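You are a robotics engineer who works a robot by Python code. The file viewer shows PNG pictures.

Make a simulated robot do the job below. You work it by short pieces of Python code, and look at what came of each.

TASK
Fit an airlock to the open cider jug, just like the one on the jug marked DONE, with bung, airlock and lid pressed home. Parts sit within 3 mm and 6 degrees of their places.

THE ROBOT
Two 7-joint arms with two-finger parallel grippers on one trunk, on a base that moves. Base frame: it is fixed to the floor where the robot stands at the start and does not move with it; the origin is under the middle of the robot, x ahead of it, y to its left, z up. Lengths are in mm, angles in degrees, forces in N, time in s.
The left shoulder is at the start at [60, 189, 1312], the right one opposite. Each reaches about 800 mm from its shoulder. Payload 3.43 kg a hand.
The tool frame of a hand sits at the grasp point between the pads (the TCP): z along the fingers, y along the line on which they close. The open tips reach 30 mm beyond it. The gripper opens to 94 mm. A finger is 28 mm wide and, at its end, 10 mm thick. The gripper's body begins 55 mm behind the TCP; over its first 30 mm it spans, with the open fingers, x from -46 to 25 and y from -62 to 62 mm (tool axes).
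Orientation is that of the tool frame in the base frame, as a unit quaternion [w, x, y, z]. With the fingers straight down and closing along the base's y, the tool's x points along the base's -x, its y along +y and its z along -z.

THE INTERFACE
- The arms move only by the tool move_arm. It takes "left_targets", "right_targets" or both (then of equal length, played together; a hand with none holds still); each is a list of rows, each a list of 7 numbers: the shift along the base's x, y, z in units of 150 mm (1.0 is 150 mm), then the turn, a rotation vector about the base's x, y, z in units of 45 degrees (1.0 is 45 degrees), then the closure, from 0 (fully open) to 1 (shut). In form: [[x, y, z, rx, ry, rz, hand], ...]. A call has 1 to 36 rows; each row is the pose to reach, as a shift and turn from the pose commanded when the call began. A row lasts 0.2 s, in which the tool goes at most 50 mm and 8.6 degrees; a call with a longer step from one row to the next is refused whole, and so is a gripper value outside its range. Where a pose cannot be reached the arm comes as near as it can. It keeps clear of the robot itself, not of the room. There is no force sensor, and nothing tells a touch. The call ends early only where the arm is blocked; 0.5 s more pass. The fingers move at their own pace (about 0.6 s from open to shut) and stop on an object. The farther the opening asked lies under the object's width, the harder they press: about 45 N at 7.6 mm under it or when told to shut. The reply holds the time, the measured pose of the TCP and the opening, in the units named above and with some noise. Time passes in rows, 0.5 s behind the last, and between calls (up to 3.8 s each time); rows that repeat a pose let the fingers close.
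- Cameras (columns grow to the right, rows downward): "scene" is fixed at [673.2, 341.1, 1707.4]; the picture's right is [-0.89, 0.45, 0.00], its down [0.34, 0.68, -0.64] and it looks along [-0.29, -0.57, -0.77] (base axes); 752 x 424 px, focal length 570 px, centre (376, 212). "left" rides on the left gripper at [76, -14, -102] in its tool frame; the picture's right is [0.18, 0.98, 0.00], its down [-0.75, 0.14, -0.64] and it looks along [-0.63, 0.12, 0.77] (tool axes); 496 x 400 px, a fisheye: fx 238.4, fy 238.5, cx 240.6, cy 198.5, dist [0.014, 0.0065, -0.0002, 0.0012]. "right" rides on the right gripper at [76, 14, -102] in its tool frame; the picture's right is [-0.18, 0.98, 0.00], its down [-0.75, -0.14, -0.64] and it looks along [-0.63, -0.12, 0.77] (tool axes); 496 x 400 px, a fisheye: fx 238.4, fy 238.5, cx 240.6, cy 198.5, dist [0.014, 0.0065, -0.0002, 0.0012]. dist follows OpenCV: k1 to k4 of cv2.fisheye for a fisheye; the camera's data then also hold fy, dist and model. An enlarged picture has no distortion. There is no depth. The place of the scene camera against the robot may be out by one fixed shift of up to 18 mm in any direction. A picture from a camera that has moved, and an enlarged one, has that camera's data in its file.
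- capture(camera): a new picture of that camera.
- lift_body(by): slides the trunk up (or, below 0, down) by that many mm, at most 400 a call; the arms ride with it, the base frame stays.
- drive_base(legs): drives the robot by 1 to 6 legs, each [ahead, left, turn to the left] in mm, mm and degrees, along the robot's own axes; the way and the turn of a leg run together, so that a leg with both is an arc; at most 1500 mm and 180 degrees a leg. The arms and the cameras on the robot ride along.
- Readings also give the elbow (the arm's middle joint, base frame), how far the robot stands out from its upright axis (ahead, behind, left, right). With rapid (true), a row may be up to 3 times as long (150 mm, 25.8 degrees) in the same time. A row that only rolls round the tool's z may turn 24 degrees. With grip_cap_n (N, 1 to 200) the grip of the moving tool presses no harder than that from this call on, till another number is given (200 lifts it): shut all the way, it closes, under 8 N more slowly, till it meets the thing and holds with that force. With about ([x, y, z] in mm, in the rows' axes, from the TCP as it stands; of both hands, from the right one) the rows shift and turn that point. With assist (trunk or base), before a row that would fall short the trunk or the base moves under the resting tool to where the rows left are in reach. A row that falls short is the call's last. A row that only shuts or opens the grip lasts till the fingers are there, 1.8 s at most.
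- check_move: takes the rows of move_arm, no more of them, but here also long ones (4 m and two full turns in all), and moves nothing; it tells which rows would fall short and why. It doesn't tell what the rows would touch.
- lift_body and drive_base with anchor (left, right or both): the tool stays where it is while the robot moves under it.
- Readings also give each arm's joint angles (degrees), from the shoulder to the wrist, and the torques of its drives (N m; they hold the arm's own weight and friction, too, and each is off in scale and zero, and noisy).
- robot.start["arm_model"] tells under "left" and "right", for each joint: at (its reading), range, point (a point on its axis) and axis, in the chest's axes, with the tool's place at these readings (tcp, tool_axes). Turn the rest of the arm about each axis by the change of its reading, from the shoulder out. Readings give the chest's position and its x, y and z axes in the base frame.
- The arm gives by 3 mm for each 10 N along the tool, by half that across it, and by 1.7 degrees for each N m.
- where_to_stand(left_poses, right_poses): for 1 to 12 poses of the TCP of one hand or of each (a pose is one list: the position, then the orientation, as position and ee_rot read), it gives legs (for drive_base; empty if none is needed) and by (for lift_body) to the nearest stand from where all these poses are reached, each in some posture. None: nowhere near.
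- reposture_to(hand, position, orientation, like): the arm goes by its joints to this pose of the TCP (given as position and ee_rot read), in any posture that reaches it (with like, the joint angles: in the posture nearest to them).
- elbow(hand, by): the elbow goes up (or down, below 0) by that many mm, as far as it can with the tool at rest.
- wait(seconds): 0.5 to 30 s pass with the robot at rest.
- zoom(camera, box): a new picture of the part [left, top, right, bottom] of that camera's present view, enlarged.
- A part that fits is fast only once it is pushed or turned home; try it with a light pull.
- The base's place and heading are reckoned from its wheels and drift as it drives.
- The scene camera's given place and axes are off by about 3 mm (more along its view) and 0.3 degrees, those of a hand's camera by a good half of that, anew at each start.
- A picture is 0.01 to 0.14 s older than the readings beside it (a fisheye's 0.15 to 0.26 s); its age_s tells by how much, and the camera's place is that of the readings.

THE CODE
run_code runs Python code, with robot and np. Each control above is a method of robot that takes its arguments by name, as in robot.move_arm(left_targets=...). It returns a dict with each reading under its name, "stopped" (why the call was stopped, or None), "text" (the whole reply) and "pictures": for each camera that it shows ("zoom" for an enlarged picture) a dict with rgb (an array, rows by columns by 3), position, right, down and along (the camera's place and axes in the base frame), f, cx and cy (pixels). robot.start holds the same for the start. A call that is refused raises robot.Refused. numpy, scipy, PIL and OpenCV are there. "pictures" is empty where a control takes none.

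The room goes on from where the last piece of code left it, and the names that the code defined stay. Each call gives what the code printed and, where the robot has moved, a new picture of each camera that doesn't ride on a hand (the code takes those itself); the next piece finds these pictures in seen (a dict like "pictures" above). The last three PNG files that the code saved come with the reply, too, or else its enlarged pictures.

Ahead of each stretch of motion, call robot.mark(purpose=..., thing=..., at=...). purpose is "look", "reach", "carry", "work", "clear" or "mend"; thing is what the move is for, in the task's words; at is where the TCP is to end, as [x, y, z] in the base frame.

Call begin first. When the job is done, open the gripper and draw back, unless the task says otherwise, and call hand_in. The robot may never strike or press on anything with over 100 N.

Request:
begin()

```text
The code runs in /workdir/runs/start0.
time_s: 0.0
left_position: [333.7, 105.9, 1284.2]
left_ee_rot: [0.0, 0.001, 1.0, 0.0]
left_gripper_width: 93.9
left_joint angles: [-16.8, 1.6, 1.8, 123.8, 0.0, 52.7, 16.8]
left_joint torques: [-0.05, -6.38, -6.16, -4.78, 0.0, -0.03, 0.03]
left_elbow: [109.0, 174.4, 1628.5]
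right_position: [383.0, -247.1, 1280.6]
right_ee_rot: [0.001, 0.0, 1.0, -0.001]
right_gripper_width: 94.3
right_joint angles: [10.2, 7.8, 4.2, 114.0, 0.0, 54.0, -10.2]
right_joint torques: [-0.46, -9.17, -7.26, -4.54, 0.0, -0.02, 0.04]
right_elbow: [144.9, -205.1, 1615.6]
trunk travel left (down, up): [-884.0, 106.0]
robot x, y, heading: [-0.9, 3.9, 0.1]
stands out: [430.0, 230.0, 270.0, 309.0]
chest position: [1.6, -0.9, 1311.8]
chest axes: [[1.0, 0.0, -0.0009], [0.0, 1.0, 0.0003], [0.0009, -0.0003, 1.0]]
at 0 s; pictures: scene
```

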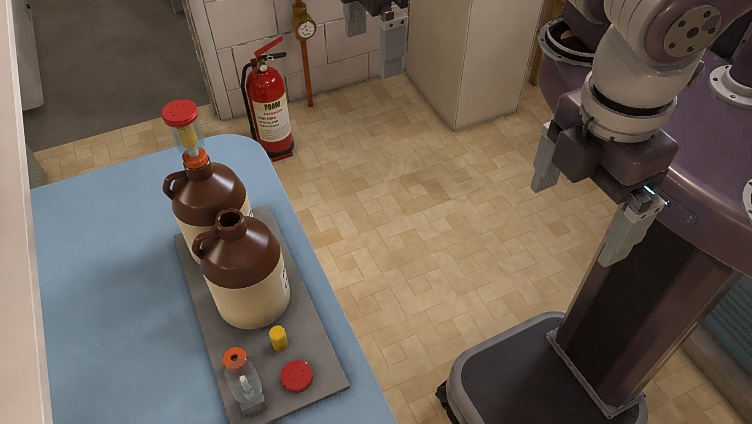

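```python
import numpy as np, cv2
from PIL import Image
print(robot.start.keys())
for k,v in robot.start.items():
    if k not in('pictures',): print(k, v)
p=robot.start['pictures']['scene']
print({k:v for k,v in p.items() if k!='rgb'})
z1=robot.zoom(camera='scene',box=[200,310,340,424])
z2=robot.zoom(camera='scene',box=[130,85,270,215])
z3=robot.zoom(camera='scene',box=[160,190,320,340])
for i,z in enumerate([z1,z2,z3]):
    print(z['pictures'].keys(), {k:(v if k!='rgb' else v.shape) for k,v in z['pictures']['zoom'].items()})
    Image.fromarray(z['pictures']['zoom']['rgb']).save(f'z{i}.png')
```

```text
dict_keys(['stopped', 'text', 'time_s', 'left_position', 'left_ee_rot', 'left_gripper_width', 'left_joint angles', 'left_joint torques', 'left_elbow', 'right_position', 'right_ee_rot', 'right_gripper_width', 'right_joint angles', 'right_joint torques', 'right_elbow', 'trunk travel left (down, up)', 'robot x, y, heading', 'stands out', 'chest position', 'chest axes', 'pictures', 'arm_model'])
stopped None
text time_s: 0.0
left_position: [333.7, 105.9, 1284.2]
left_ee_rot: [0.0, 0.001, 1.0, 0.0]
left_gripper_width: 93.9
left_joint angles: [-16.8, 1.6, 1.8, 123.8, 0.0, 52.7, 16.8]
left_joint torques: [-0.05, -6.38, -6.16, -4.78, 0.0, -0.03, 0.03]
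left_elbow: [109.0, 174.4, 1628.5]
right_position: [383.0, -247.1, 1280.6]
right_ee_rot: [0.001, 0.0, 1.0, -0.001]
right_gripper_width: 94.3
right_joint angles: [10.2, 7.8, 4.2, 114.0, 0.0, 54.0, -10.2]
right_joint torques: [-0.46, -9.17, -7.26, -4.54, 0.0, -0.02, 0.04]
right_elbow: [144.9, -205.1, 1615.6]
trunk travel left (down, up): [-884.0, 106.0]
robot x, y, heading: [-0.9, 3.9, 0.1]
stands out: [430.0, 230.0, 270.0, 309.0]
chest position: [1.6, -0.9, 1311.8]
chest axes: [[1.0, 0.0, -0.0009], [0.0, 1.0, 0.0003], [0.0009, -0.0003, 1.0]]
time_s 0.0
left_position [333.7, 105.9, 1284.2]
left_ee_rot [0.0, 0.001, 1.0, 0.0]
left_gripper_width 93.9
left_joint angles [-16.8, 1.6, 1.8, 123.8, 0.0, 52.7, 16.8]
left_joint torques [-0.05, -6.38, -6.16, -4.78, 0.0, -0.03, 0.03]
left_elbow [109.0, 174.4, 1628.5]
right_position [383.0, -247.1, 1280.6]
right_ee_rot [0.001, 0.0, 1.0, -0.001]
right_gripper_width 94.3
right_joint angles [10.2, 7.8, 4.2, 114.0, 0.0, 54.0, -10.2]
right_joint torques [-0.46, -9.17, -7.26, -4.54, 0.0, -0.02, 0.04]
right_elbow [144.9, -205.1, 1615.6]
trunk travel left (down, up) [-884.0, 106.0]
robot x, y, heading [-0.9, 3.9, 0.1]
stands out [430.0, 230.0, 270.0, 309.0]
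chest position [1.6, -0.9, 1311.8]
chest axes [[1.0, 0.0, -0.0009], [0.0, 1.0, 0.0003], [0.0009, -0.0003, 1.0]]
arm_model {'left': {'at': [-16.79, 1.6, 1.84, 123.83, 0.0, 52.74, 16.79], 'range': [[-129.0, 129.0], [-18.0, 155.0], [-26.0, 95.0], [2.0, 147.0], [-164.0, 164.0], [-115.0, 55.0], [-172.0, 172.0]], 'point': [[58.9, 189.2, -99.6], [58.8, 189.3, 0.4], [62.9, 188.0, 159.1], [105.1, 175.3, 315.5], [191.1, 149.4, 290.8], [331.4, 107.0, 179.5], [331.4, 107.0, 109.5]], 'axis': [[-0.0009, 0.0003, 1.0], [0.2888, 0.9574, -0.0001], [0.2888, 0.9574, -0.0001], [0.2888, 0.9574, -0.0001], [-0.7624, 0.23, 0.6048], [0.2889, 0.9574, 0.0], [-0.0008, 0.0002, 1.0]], 'slides': [False, False, False, False, False, False, False], 'tcp': [331.5, 107.0, -25.5], 'tool_axes': [[-1.0, 0.0, -0.0008], [0.0, 1.0, -0.0002], [0.0008, -0.0002, -1.0]]}, 'right': {'at': [10.2, 7.84, 4.15, 114.03, -0.01, 53.97, -10.2], 'range': [[-129.0, 129.0], [-18.0, 155.0], [-26.0, 95.0], [2.0, 147.0], [-164.0, 164.0], [-115.0, 55.0], [-172.0, 172.0]], 'point': [[58.9, -188.4, -99.5], [58.8, -188.4, 0.5], [80.0, -192.2, 157.8], [145.7, -204.0, 306.0], [234.7, -220.0, 283.2], [381.2, -246.4, 175.2], [381.3, -246.4, 105.2]], 'axis': [[0.0009, -0.0003, -1.0], [0.177, 0.9842, -0.0002], [0.177, 0.9842, -0.0002], [0.177, 0.9842, -0.0002], [0.7966, -0.1434, -0.5873], [0.177, 0.9842, -0.0002], [0.001, -0.0004, -1.0]], 'slides': [False, False, False, False, False, False, False], 'tcp': [381.4, -246.4, -29.8], 'tool_axes': [[-1.0, -0.0001, -0.001], [-0.0001, 1.0, -0.0004], [0.001, -0.0004, -1.0]]}}
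{'position': array([ 673.2,  341.1, 1707.4]), 'right': array([-0.8934,  0.4493,  0.    ]), 'down': array([ 0.344 ,  0.684 , -0.6432]), 'along': array([-0.289 , -0.5747, -0.7657]), 'f': 569.9, 'cx': 376.0, 'cy': 212.0, 'age_s': 0.038}
dict_keys(['zoom']) {'position': array([ 673.2,  341.1, 1707.4]), 'right': array([-0.8934,  0.4493,  0.    ]), 'down': array([ 0.344 ,  0.684 , -0.6432]), 'along': array([-0.289 , -0.5747, -0.7657]), 'f': 2119.7, 'cx': 770.2, 'cy': -364.5, 'age_s': 0.038, 'rgb': (424, 752, 3)}
dict_keys(['zoom']) {'position': array([ 673.2,  341.1, 1707.4]), 'right': array([-0.8934,  0.4493,  0.    ]), 'down': array([ 0.344 ,  0.684 , -0.6432]), 'along': array([-0.289 , -0.5747, -0.7657]), 'f': 1858.8, 'cx': 950.0, 'cy': 414.2, 'age_s': 0.038, 'rgb': (424, 752, 3)}
dict_keys(['zoom']) {'position': array([ 673.2,  341.1, 1707.4]), 'right': array([-0.8934,  0.4493,  0.    ]), 'down': array([ 0.344 ,  0.684 , -0.6432]), 'along': array([-0.289 , -0.5747, -0.7657]), 'f': 1611.0, 'cx': 760.4, 'cy': 62.2, 'age_s': 0.038, 'rgb': (424, 752, 3)}
at 0 s; pictures: z0.png, z1.png, z2.png
```

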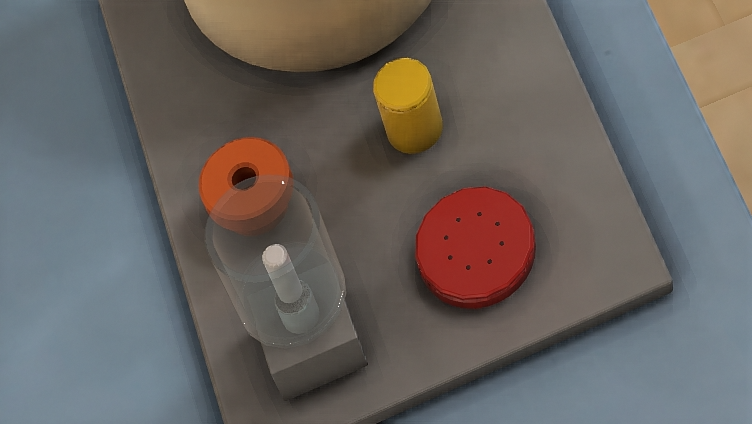

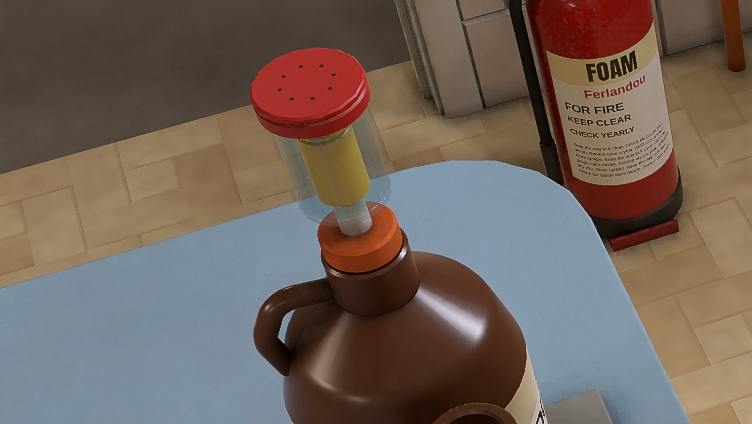

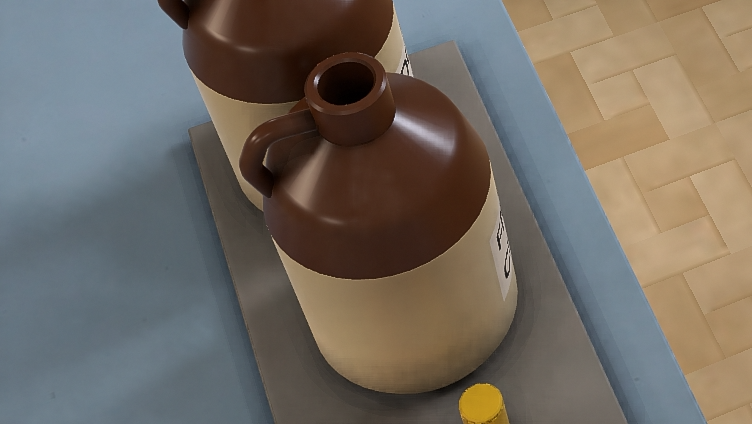

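```python
cl=robot.capture(camera='left'); cr=robot.capture(camera='right')
for n,c in (('left',cl),('right',cr)):
    p=c['pictures'][n]
    print({k:v for k,v in p.items() if k!='rgb'})
    Image.fromarray(p['rgb']).resize((992,800),Image.LANCZOS).save(f'{n}.png')
```

```text
{'position': array([ 255.5,   91.5, 1387.3]), 'right': array([-0.1829,  0.9831,  0.0011]), 'down': array([0.7538, 0.1396, 0.642 ]), 'along': array([ 0.6311,  0.1183, -0.7667]), 'f': 238.4, 'cx': 240.6, 'cy': 198.5, 'fy': 238.5, 'dist': array([ 0.014 ,  0.0065, -0.0002,  0.0012]), 'model': 'fisheye', 'age_s': 0.173}
{'position': array([ 307.3, -233.4, 1382.1]), 'right': array([1.843e-01, 9.829e-01, 8.000e-04]), 'down': array([ 0.7551, -0.142 ,  0.64  ]), 'along': array([ 0.6291, -0.1174, -0.7683]), 'f': 238.4, 'cx': 240.6, 'cy': 198.5, 'fy': 238.5, 'dist': array([ 0.014 ,  0.0065, -0.0002,  0.0012]), 'model': 'fisheye', 'age_s': 0.202}
at 0 s; pictures: left.png, right.png
```

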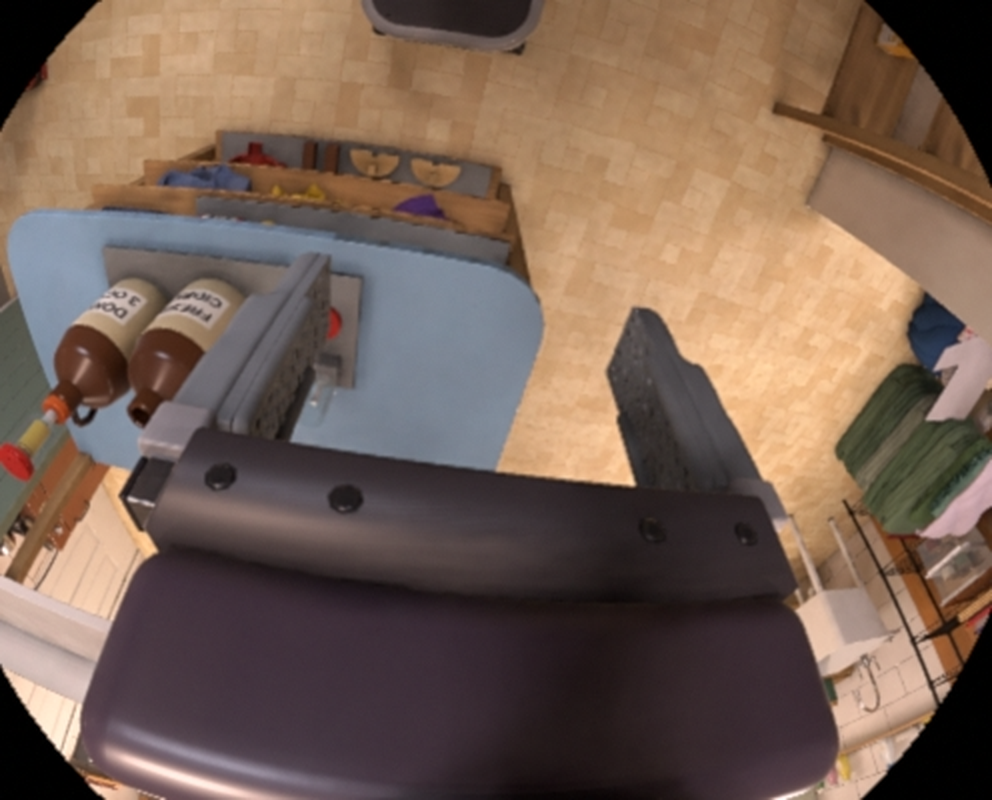

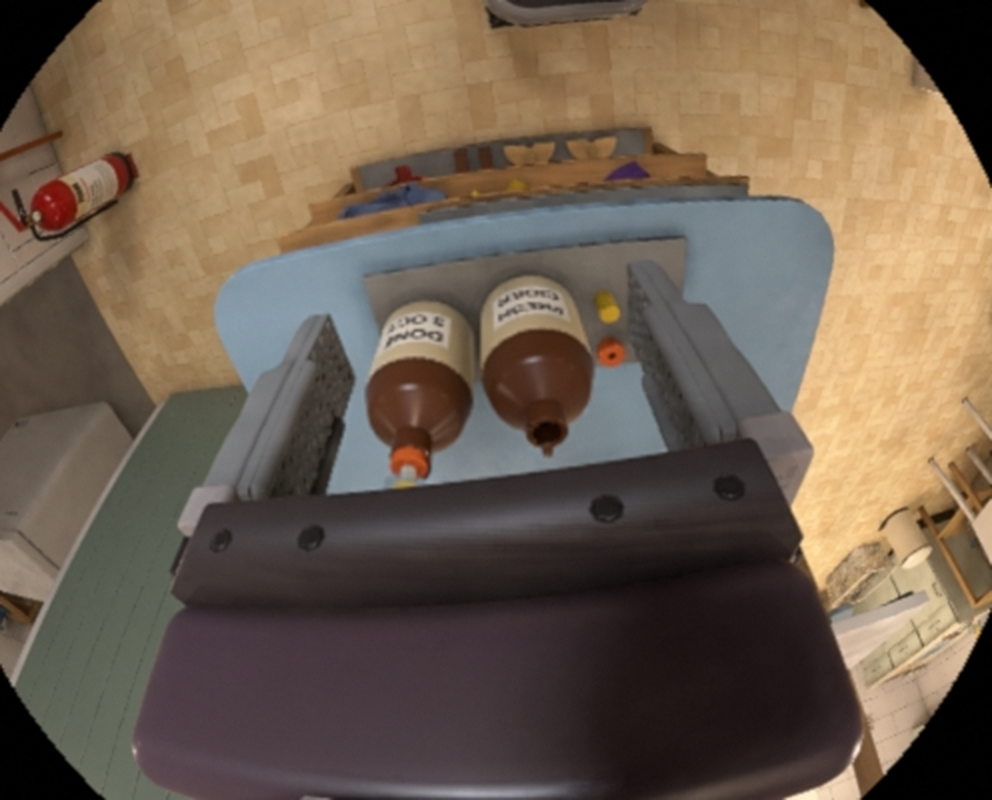

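```python
def ray(p,u,v):
    if p.get('model')=='fisheye':
        K=np.array([[p['f'],0,p['cx']],[0,p['fy'],p['cy']],[0,0,1]])
        x=(u-p['cx'])/p['f']; y=(v-p['cy'])/p['fy']
        td=np.hypot(x,y); th=td; k=p['dist']
        for _ in range(20):
            th=td/(1+k[0]*th**2+k[1]*th**4+k[2]*th**6+k[3]*th**8)
        s=np.sin(th)/max(td,1e-9)
        d=x*s*np.array(p['right'])+y*s*np.array(p['down'])+np.cos(th)*np.array(p['along'])
    else:
        d=(u-p['cx'])/p['f']*np.array(p['right'])+(v-p['cy'])/p.get('fy',p['f'])*np.array(p['down'])+np.array(p['along'])
    return np.array(p['position'],float), d/np.linalg.norm(d)
def proj(p,X):
    X=np.atleast_2d(np.array(X,float))-np.array(p['position'])
    x=X@np.array(p['right']);y=X@np.array(p['down']);z=X@np.array(p['along'])
    if p.get('model')=='fisheye':
        r=np.hypot(x,y); th=np.arctan2(r,z);k=p['dist']
        td=th*(1+k[0]*th**2+k[1]*th**4+k[2]*th**6+k[3]*th**8)
        return np.stack([p['cx']+p['f']*td*x/r,p['cy']+p['fy']*td*y/r],1)
    return np.stack([p['cx']+p['f']*x/z,p['cy']+p.get('fy',p['f'])*y/z],1)
def tri(rays):
    A=np.zeros((3,3));b=np.zeros(3)
    for o,d in rays:
        M=np.eye(3)-np.outer(d,d);A+=M;b+=M@o
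    X=np.linalg.solve(A,b)
    return X,[round(float(np.linalg.norm(np.cross(X-o,d))),1) for o,d in rays]
def atz(p,u,v,z):
    o,d=ray(p,u,v); return o+d*(z-o[2])/d[2]
def Z(cam,box,name=None):
    z=robot.zoom(camera=cam,box=box)['pictures']['zoom']
    if name: Image.fromarray(z['rgb']).save(name)
    return z
zr1=Z('right',[245,120,345,230],'a.png')
zr2=Z('right',[170,140,280,250],'b.png')
zl1=Z('left',[0,130,110,250],'c.png')
for z in (zr1,zr2,zl1): print({k:(v if k!='rgb' else v.shape) for k,v in z.items()})
```

```text
{'position': array([ 307.3, -233.4, 1382.1]), 'right': array([1.843e-01, 9.829e-01, 8.000e-04]), 'down': array([ 0.7551, -0.142 ,  0.64  ]), 'along': array([ 0.6291, -0.1174, -0.7683]), 'f': 979.5, 'cx': 1.1, 'cy': 357.0, 'age_s': 0.202, 'rgb': (496, 496, 3)}
{'position': array([ 307.3, -233.4, 1382.1]), 'right': array([1.843e-01, 9.829e-01, 8.000e-04]), 'down': array([ 0.7551, -0.142 ,  0.64  ]), 'along': array([ 0.6291, -0.1174, -0.7683]), 'f': 1026.8, 'cx': 320.3, 'cy': 264.1, 'age_s': 0.202, 'rgb': (496, 496, 3)}
{'position': array([ 255.5,   91.5, 1387.3]), 'right': array([-0.1829,  0.9831,  0.0011]), 'down': array([0.7538, 0.1396, 0.642 ]), 'along': array([ 0.6311,  0.1183, -0.7667]), 'f': 506.7, 'cx': 803.2, 'cy': 277.8, 'age_s': 0.173, 'rgb': (496, 496, 3)}
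at 0 s; pictures: a.png, b.png, c.png
```

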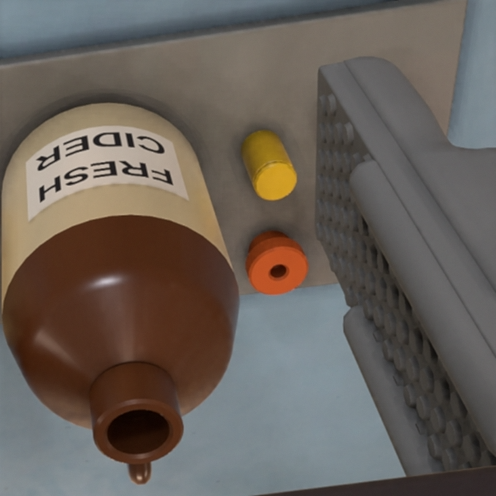

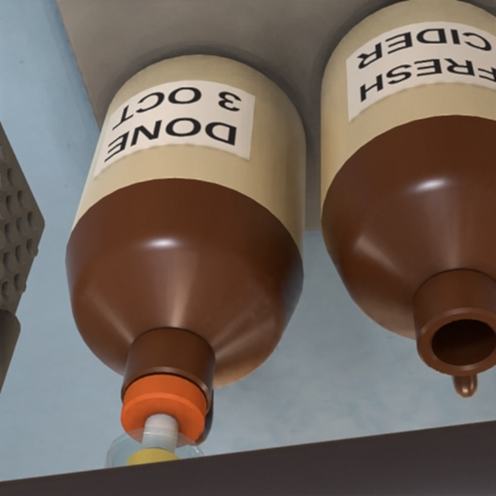

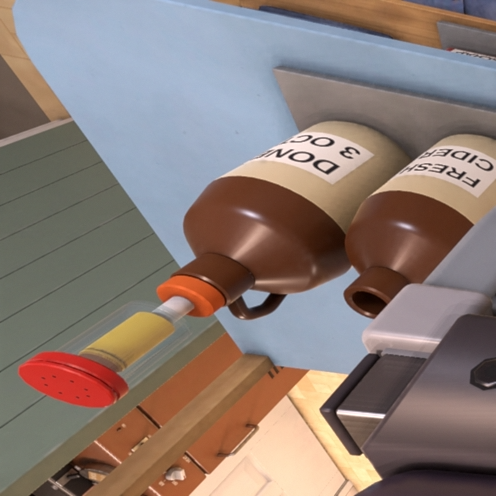

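```python
s0,s1,s2=[z['pictures']['zoom'] for z in (z1,z2,z3)]
print('mouth',tri([ray(s2,346,83),ray(zr1,138,431),ray(zl1,367,301)]))
print('mouth R/L',tri([ray(zr1,138,431),ray(zl1,367,301)]))
print('bung top',tri([ray(s0,245,178),ray(zr1,278,271)]))
print('yellow top',tri([ray(s0,403,83),ray(zr1,275,181)]))
print('done lid',tri([ray(s1,307.5,82),ray(zl1,68,384)]))
print('done bung',tri([ray(s1,357,228),ray(zr2,161,422),ray(zl1,184,301)]))
a=Z('scene',[205,340,285,424],'a.png')
b=Z('scene',[150,92,230,175],'b.png')
c=Z('left',[135,140,200,220],'c.png')
```

```text
mouth (array([ 626.22283608, -230.61916985, 1057.6645608 ]), [1.1, 1.9, 2.6])
mouth R/L (array([ 623.09947683, -229.45059579, 1060.10486824]), [1.9, 1.9])
bung top (array([ 692.75188847, -123.72226749,  863.4583038 ]), [1.5, 1.5])
yellow top (array([ 617.48548411, -127.97370274,  877.3096612 ]), [1.5, 1.5])
done lid (array([ 638.60653787, -374.85737366, 1158.30403058]), [2.0, 2.0])
done bung (array([ 637.77858541, -369.4309134 , 1072.13617273]), [1.5, 1.4, 1.9])
at 0 s; pictures: a.png, b.png, c.png
```

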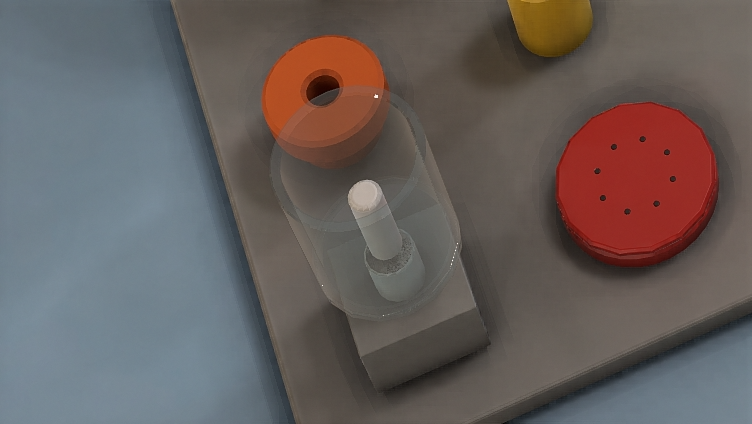

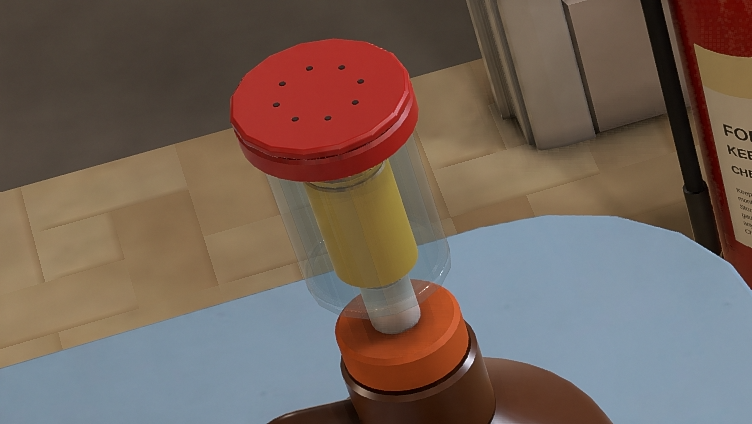

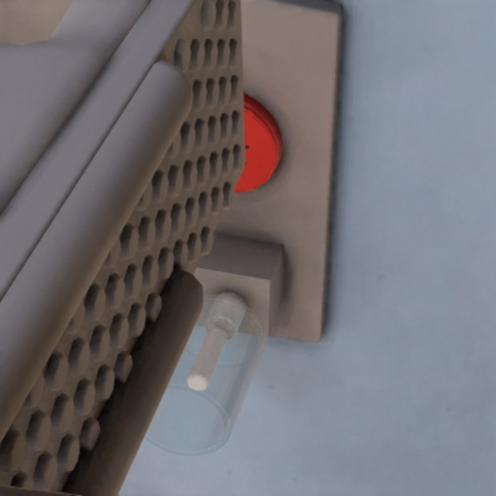

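```python
PL=cl['pictures']['left'];PR=cr['pictures']['right'];PS=robot.start['pictures']['scene']
def up(p,box,s,name):
    im=Image.fromarray(p['rgb']).crop(box); im=im.resize((im.width*s,im.height*s),Image.LANCZOS); im.save(name)
up(PL,(0,200,130,400),5,'a.png')
up(PR,(380,220,496,400),5,'b.png')
up(PS,(0,0,200,424),2,'c.png')
for uv in [(270,160),(395,424),(250,138),(32,188)]: print('table',atz(PS,*uv,830))
for uv in [(350,385),(268,206),(174,236),(228,420)]: print('tray',atz(PS,*uv,838))
for uv in [(250,22),(320,0)]: print('base',atz(PR,*uv,200))
```

```text
table [ 481.81612396 -553.26175305  830.        ]
table [506.60301066  74.57467493 830.        ]
table [ 498.09559497 -640.05476565  830.        ]
table [ 953.28660493 -697.9686835   830.        ]
tray [543.0856037   -9.53804681 838.        ]
tray [ 531.93355536 -423.0439064   838.        ]
tray [ 719.42407997 -432.1924682   838.        ]
tray [732.78176637 -42.77236525 838.        ]
base [ 269.98463175 -182.64984652  200.        ]
base [195.66224333 153.07883045 200.        ]
at 0 s; pictures: a.png, b.png, c.png
```

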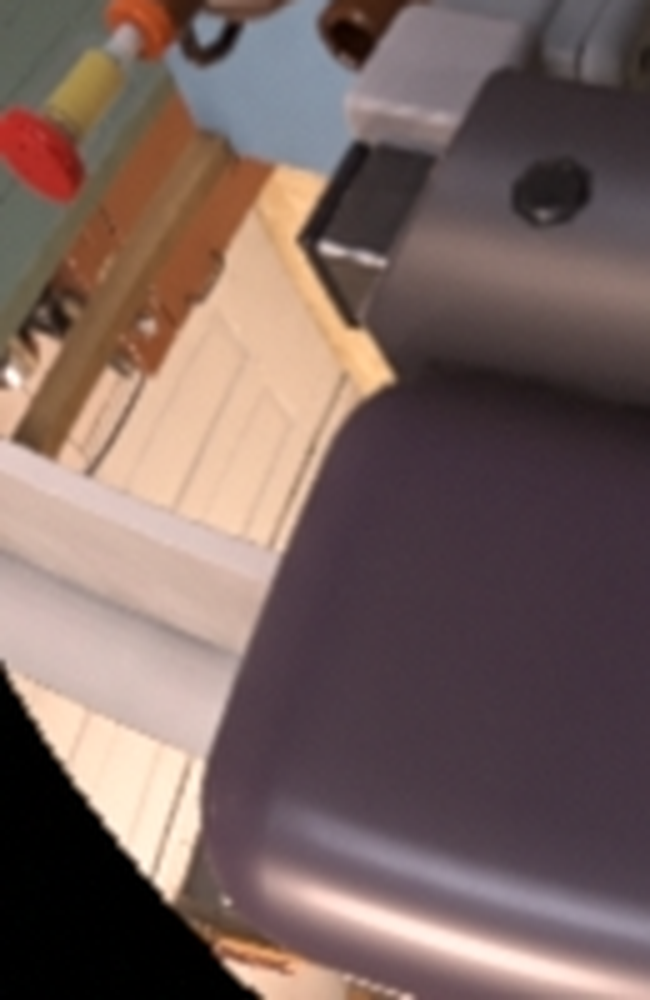

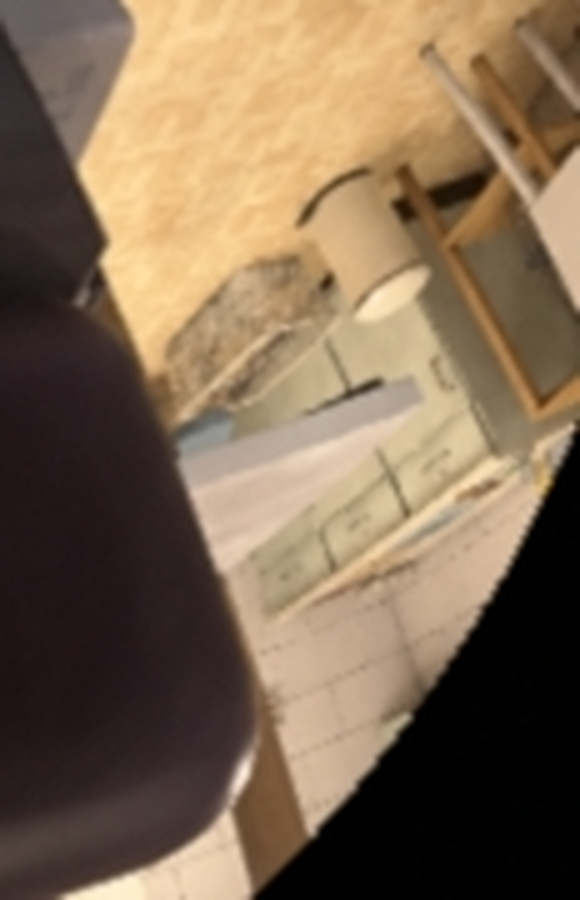

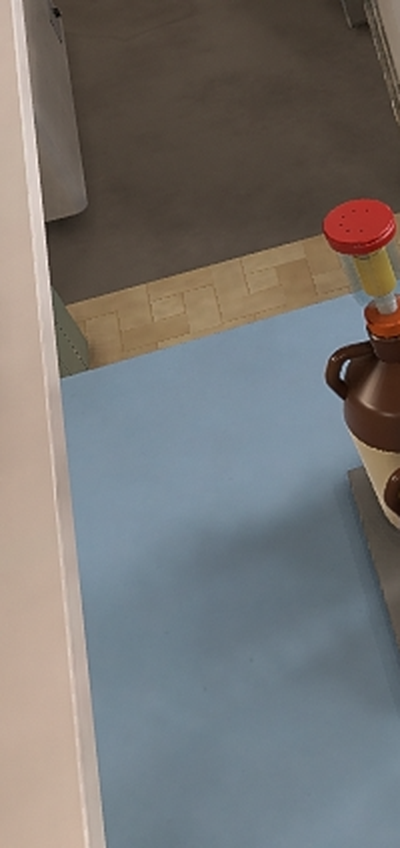

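```python
def plane(p,a,b):
    o,d1=ray(p,*a);_,d2=ray(p,*b);n=np.cross(d1,d2);n/=np.linalg.norm(n);return n,n@o
pl=[plane(PL,(1,288),(54,310)),plane(PR,(416,312),(463,295)),plane(PS,(12,0),(53,424))]
print(pl)
for y in (-400,-200,0,200):
    A=np.array([[n[0],n[2]] for n,c in pl]);b=np.array([c-n[1]*y for n,c in pl])
    s=np.linalg.lstsq(A,b,rcond=None)[0];print(y,s,A@s-b)
print('airlock tube top',tri([ray(a,365,193),ray(c,198,382)]))
print('lid',atz(s0,474,241,852))
q=[0,0,1,0]
poses=[[693,-124,880]+q,[693,-124,1100]+q,[625,-230,1075]+q,[625,-230,1230]+q,[690,-50,930]+q,[617,-128,890]+q,[600,-55,870]+q]
r=robot.where_to_stand(right_poses=poses);print(r['text'])
```

```text
[(array([ 0.25527265, -0.00985536,  0.96681888]), np.float64(1405.5882284322956)), (array([ 0.27452982, -0.00986155,  0.96152802]), np.float64(1415.592572979842)), (array([ 0.93960548, -0.03139549,  0.34081646]), np.float64(1203.7434290204042))]
-400 [ 820.32987455 1233.5312059 ] [ 0.3629551  -0.36812431  0.00894906]
-200 [ 826.92641512 1233.76425484] [ 0.30111651 -0.30540501  0.00742436]
0 [ 833.52295569 1233.99730378] [ 0.23927792 -0.24268571  0.00589966]
200 [ 840.11949626 1234.23035271] [ 0.17743933 -0.17996642  0.00437496]
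airlock tube top (array([689.7475358 , -54.52812624, 921.71244838]), [0.1, 0.1])
lid [613.83188437 -57.21109701 852.        ]
legs: [[225.0, 0.0, 0.0]]
by: 0.0
at 0 s; pictures: scene
```

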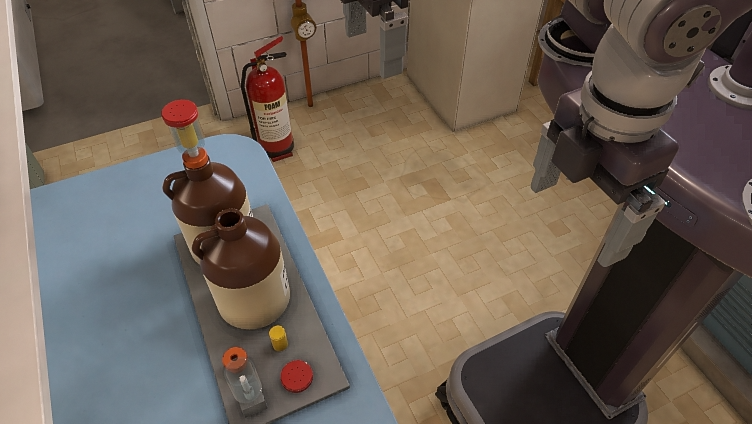

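```python
def circ(c,r,n=72,axis=(0,0,1)):
    axis=np.array(axis,float);axis/=np.linalg.norm(axis)
    e1=np.cross([0,1,0],axis);e1/=np.linalg.norm(e1);e2=np.cross(axis,e1)
    t=np.linspace(0,2*np.pi,n,endpoint=False)
    return np.array(c,float)+r*(np.outer(np.cos(t),e1)+np.outer(np.sin(t),e2))
def overlay(p,circs,name=None,s=2,pts=None,crop=None,gain=1.0):
    im=cv2.resize(np.clip(p['rgb']*gain,0,255).astype(np.uint8),None,fx=s,fy=s,interpolation=cv2.INTER_CUBIC)
    for cc in circs:
        uv=proj(p,circ(*cc))
        for u,v in uv:
            if abs(u)<5000 and abs(v)<5000: cv2.circle(im,(int(round((u+.5)*s-.5)),int(round((v+.5)*s-.5))),1,(0,255,0),-1)
    if pts is not None:
        for u,v in proj(p,pts):
            if abs(u)<5000 and abs(v)<5000: cv2.drawMarker(im,(int(round((u+.5)*s-.5)),int(round((v+.5)*s-.5))),(0,255,255),cv2.MARKER_CROSS,10,1)
    if crop: im=im[crop[1]*s:crop[3]*s,crop[0]*s:crop[2]*s]
    if name: Image.fromarray(im).save(name)
    return im
J=(626,-230.6)
C=[((*J,1058),23),((*J,1058),16),((*J,1030),23),((*J,985),72),((*J,840),70),
   ((692.7,-123.7,863.5),19.5),((692.7,-123.7,838),14),((617.5,-128,877.3),11.5),((617.5,-128,838),11.5),
   ((690,-54.5,935),22),((690,-54.5,875),22),((613.8,-57.2,852),24.5),((613.8,-57.2,838),24.5)]
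overlay(s2,C,'a.png');overlay(zr1,C,'b.png');overlay(s0,C,'c.png')
```

```text
at 0 s; pictures: a.png, b.png, c.png
```

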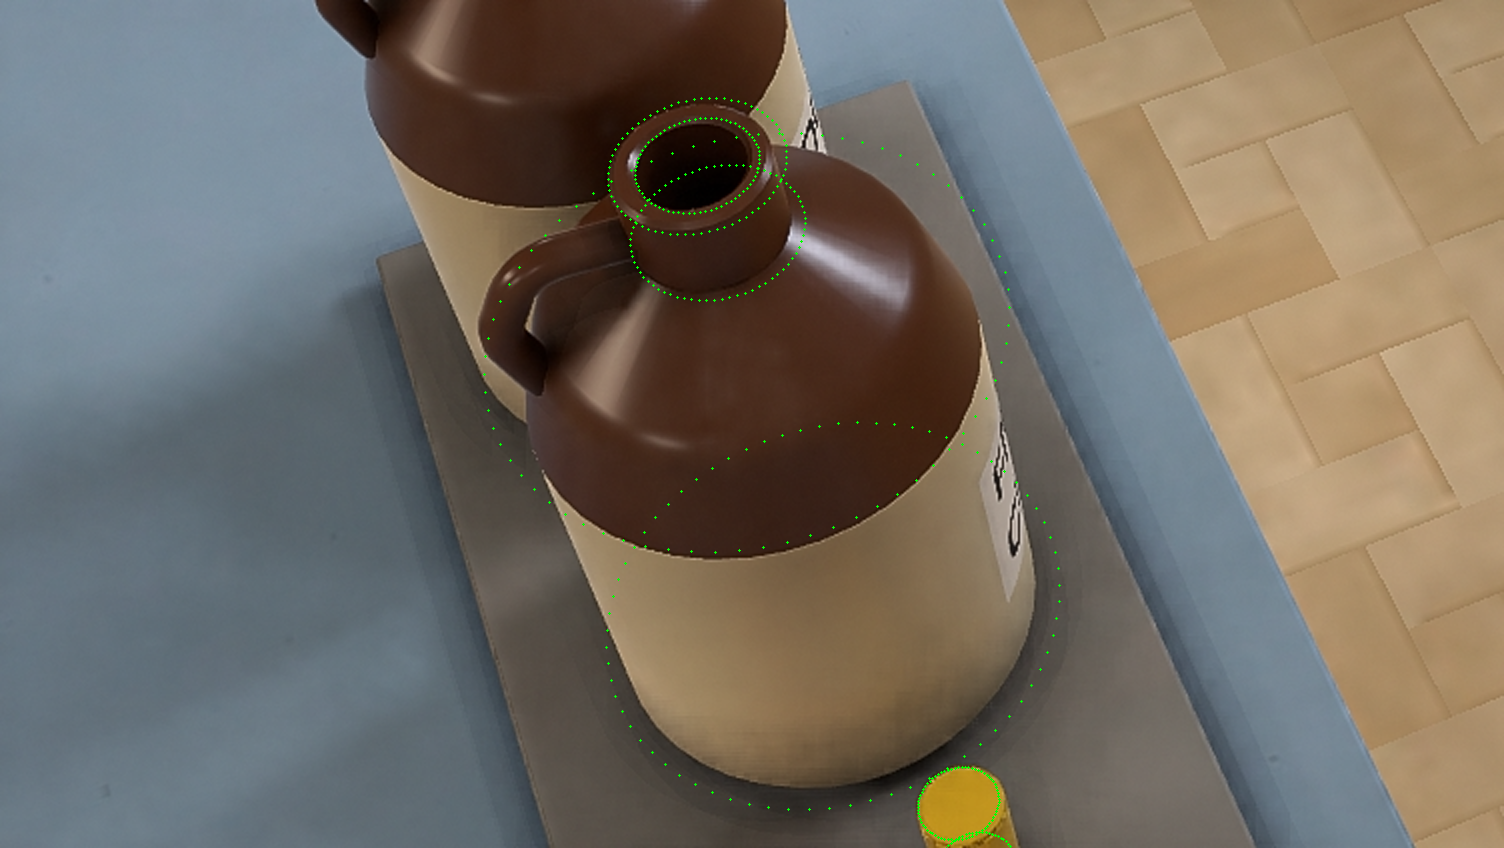

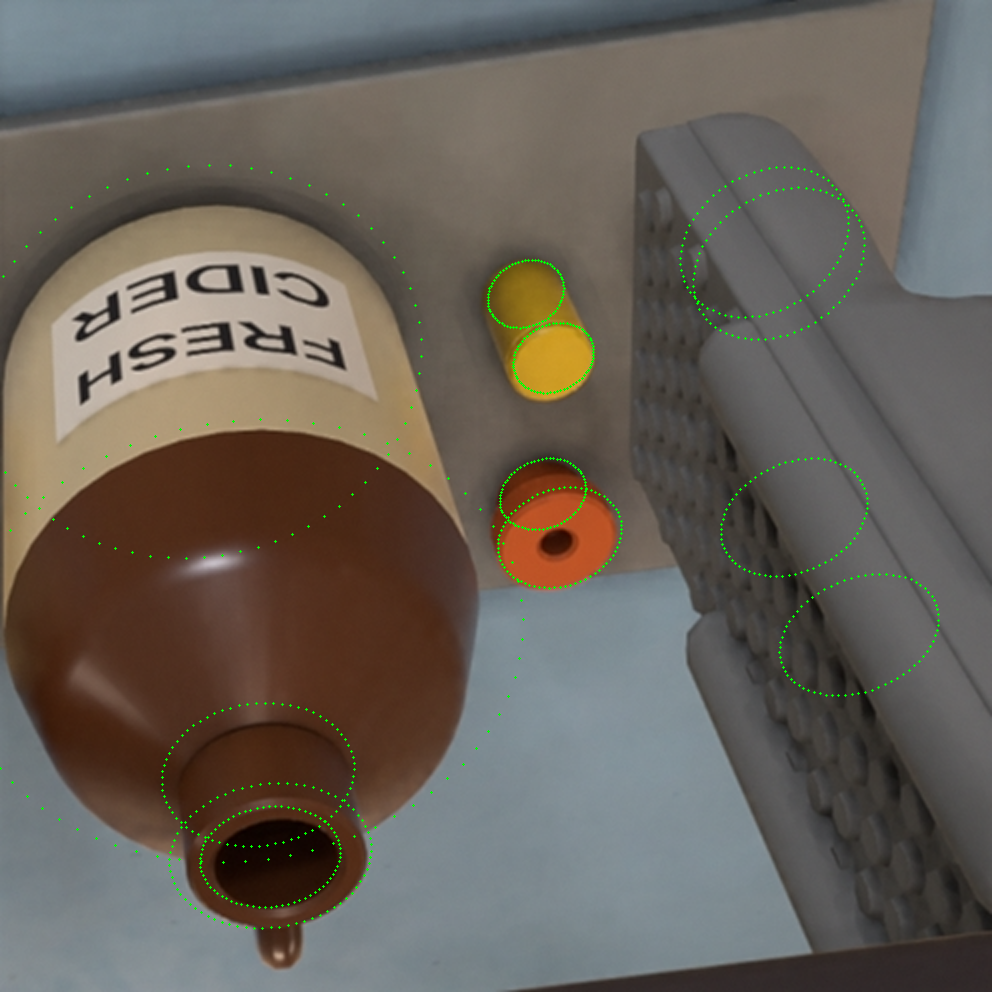

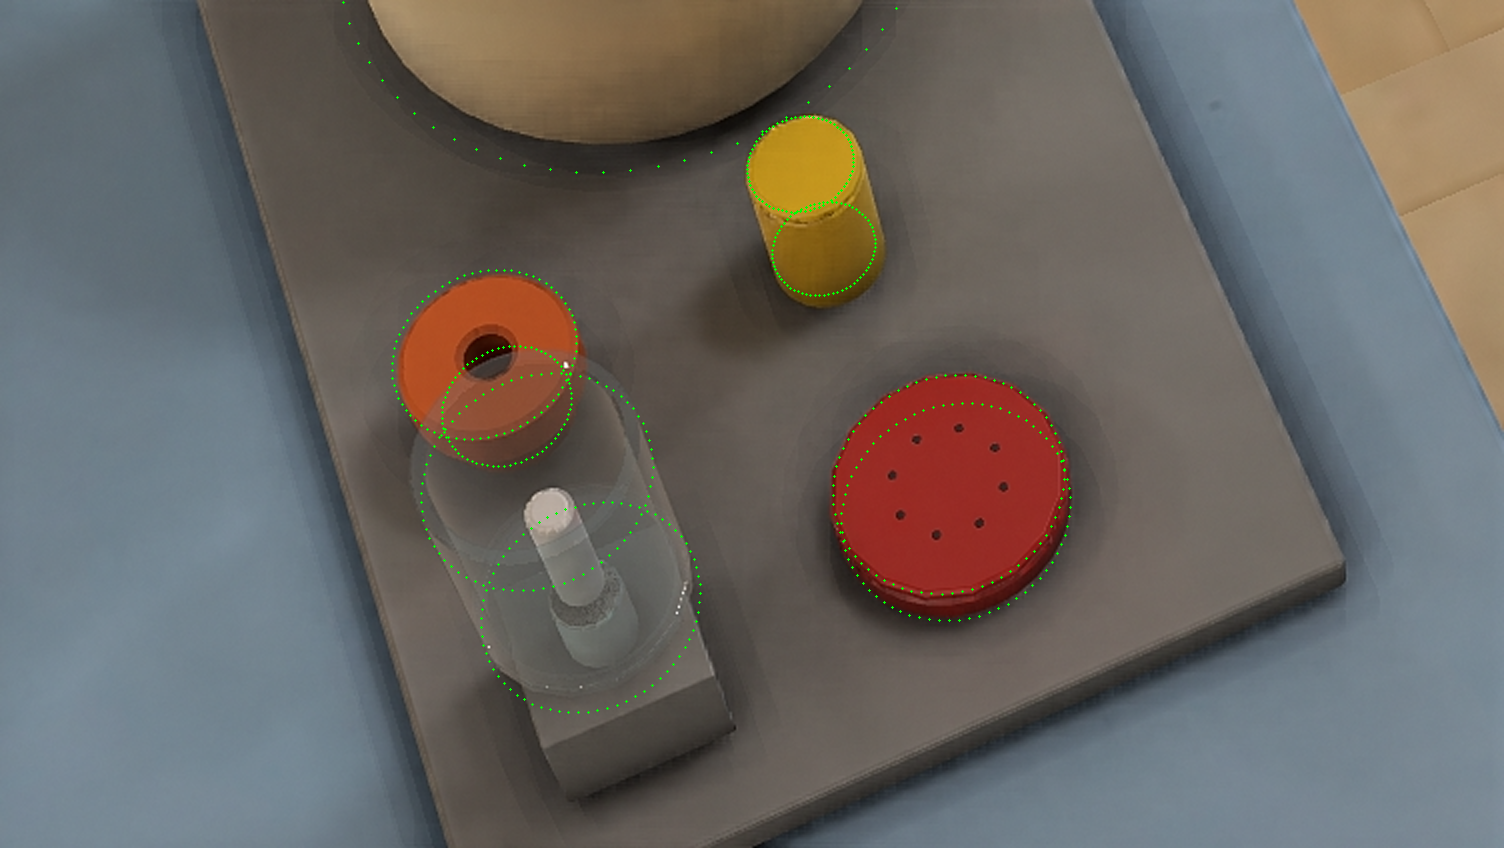

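```python
def sv(p,name,s=2,gain=1.0):
    im=cv2.resize(np.clip(p['rgb']*gain,0,255).astype(np.uint8),None,fx=s,fy=s,interpolation=cv2.INTER_CUBIC);Image.fromarray(im).save(name)
zb_r=Z('right',[280,140,330,190]);sv(zb_r,'a.png',2,1.3)
zd_l=Z('left',[0,180,60,245]);sv(zd_l,'b.png',2,1.1)
zd_s=Z('scene',[150,96,230,186]);sv(zd_s,'c.png',2,1.3)
for z in (zb_r,zd_l,zd_s):print(z['f'],z['rgb'].shape)
```

```text
1850.3 (496, 496, 3)
804.8 (496, 496, 3)
2684.9 (424, 752, 3)
at 0 s; pictures: a.png, b.png, c.png
```

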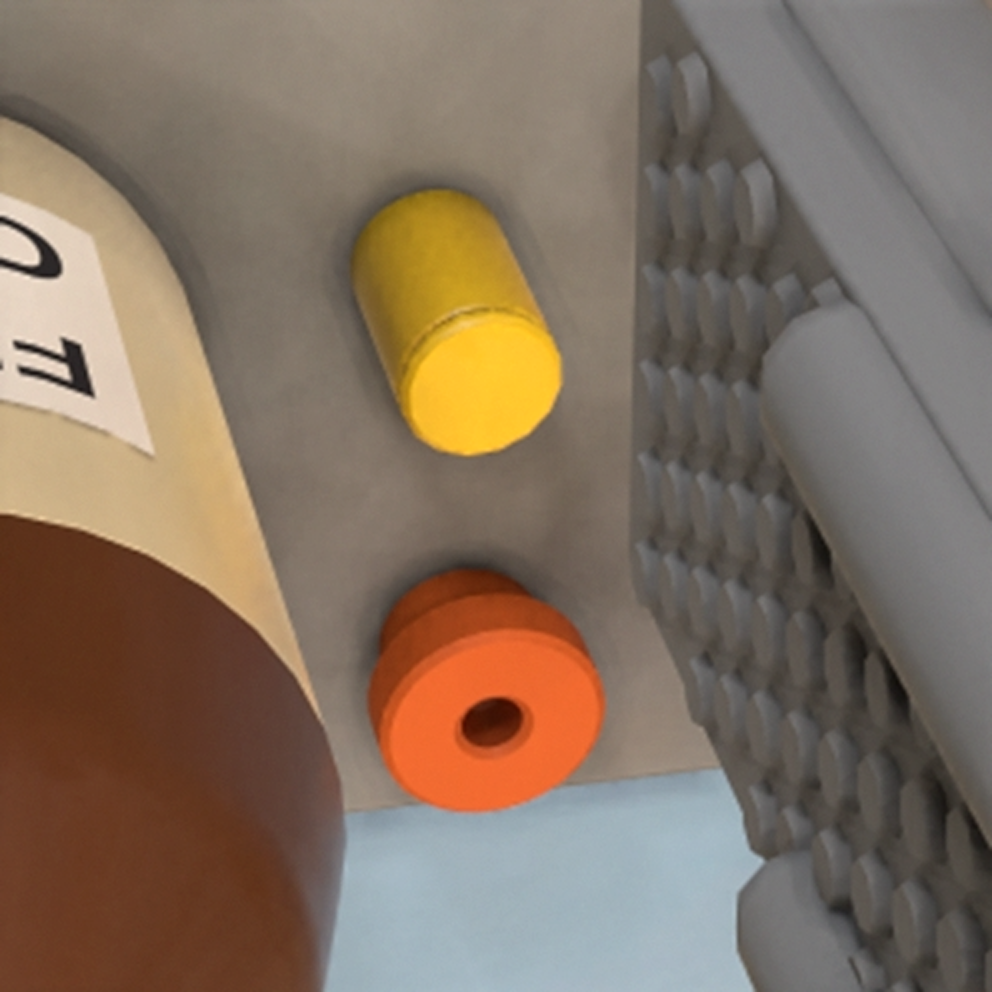

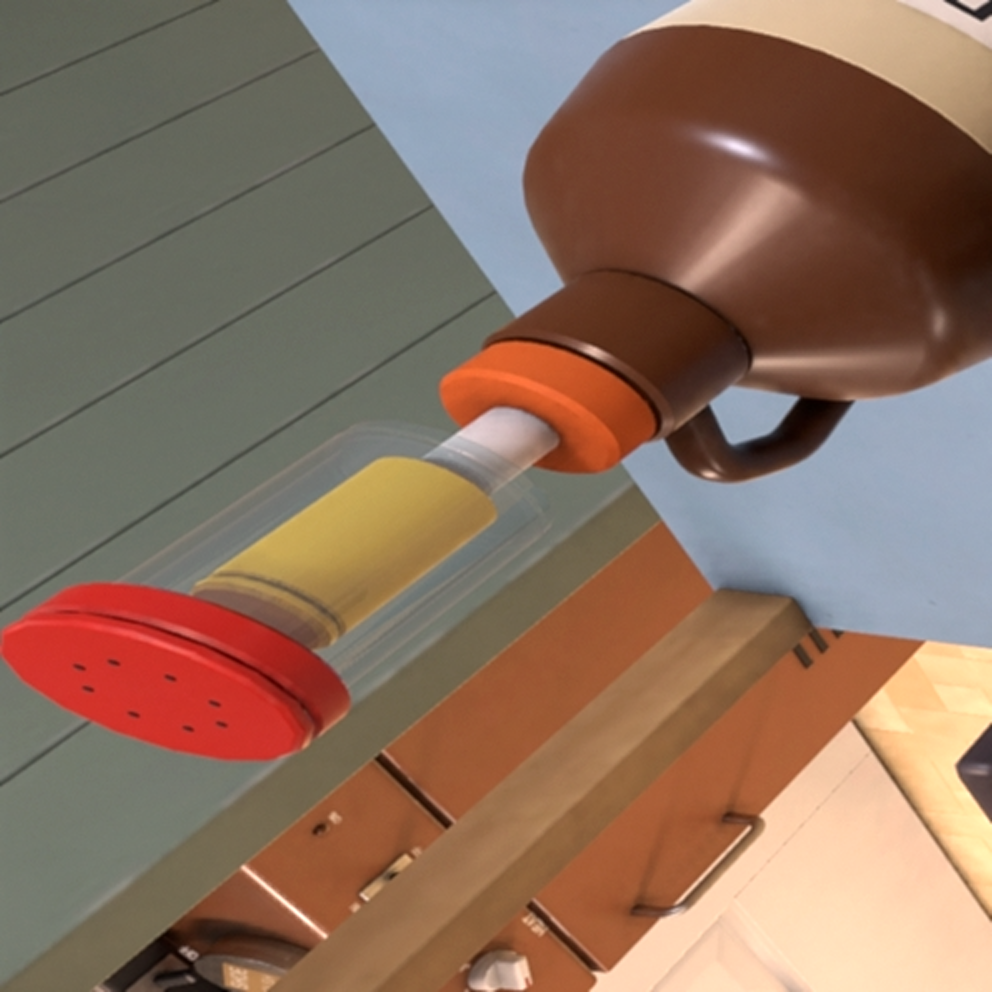

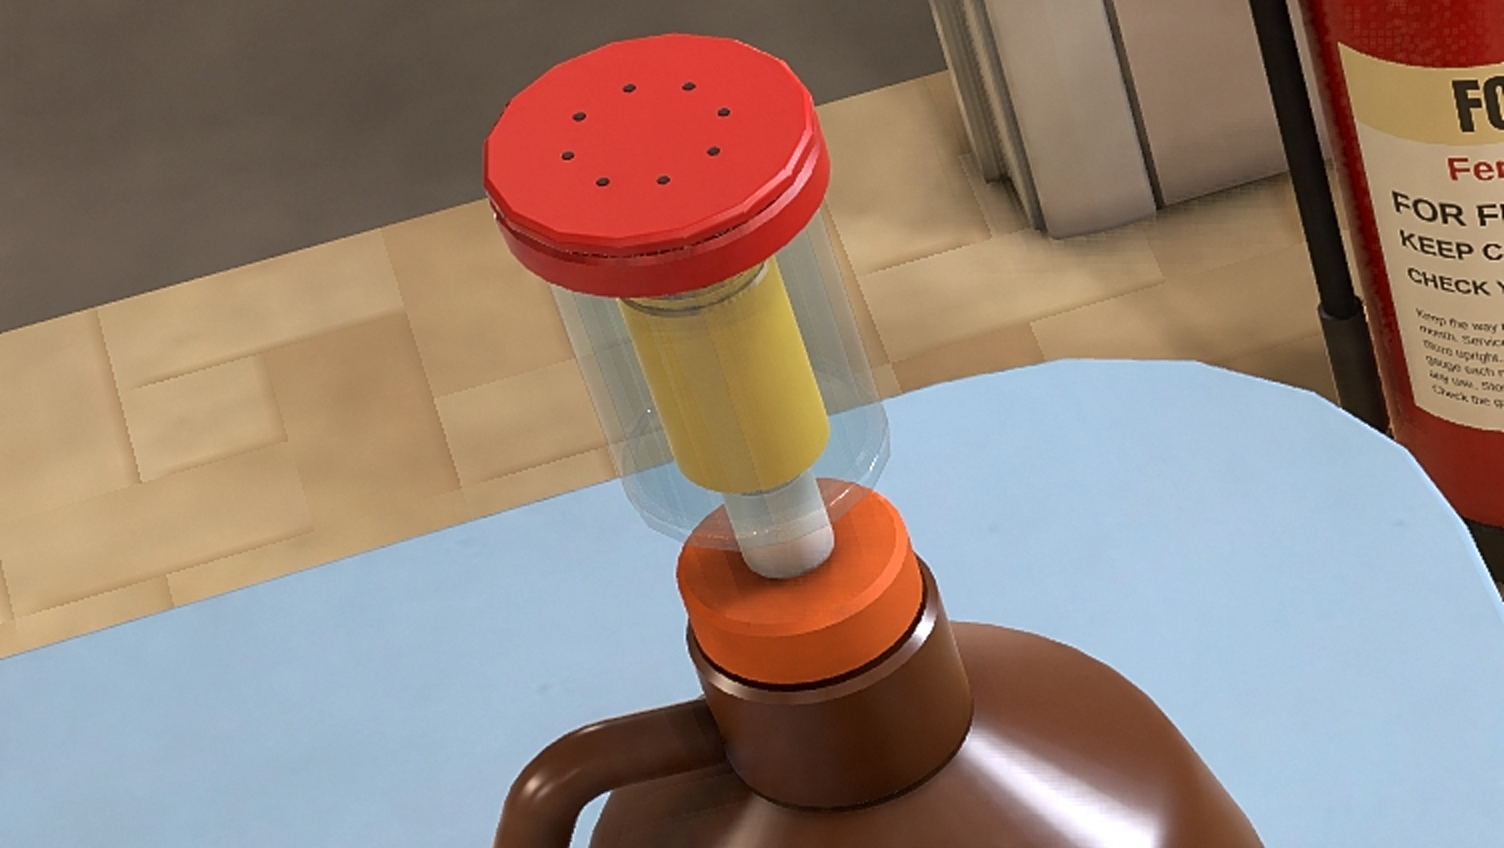

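```python
from scipy.spatial.transform import Rotation as Rot
def Rq(q): return Rot.from_quat([q[1],q[2],q[3],q[0]]).as_matrix()
def toolpts(r,h,P):
    return np.array(r[h+'_position'])+np.array(P,float)@Rq(r[h+'_ee_rot']).T
g1=Z('scene',[500,40,720,280]);g2=Z('scene',[320,0,440,90]);g3=Z('right',[60,110,440,400])
P=[[sx*14,sy*47,30] for sx in(-1,1) for sy in (-1,1)]+[[x,y,z] for x in(-46,25) for y in(-62,62) for z in(-55,-85)]
overlay(g1,[],'a.png',2,toolpts(robot.start,'left',P+[[76,-14,-102]]),gain=1.6)
overlay(g2,[],'b.png',2,toolpts(robot.start,'right',P),gain=1.4)
overlay(g3,[],'c.png',2,toolpts(robot.start,'right',P+[[0,0,0],[0,0,30]]),gain=1.3)
```

```text
at 0 s; pictures: a.png, b.png, c.png
```

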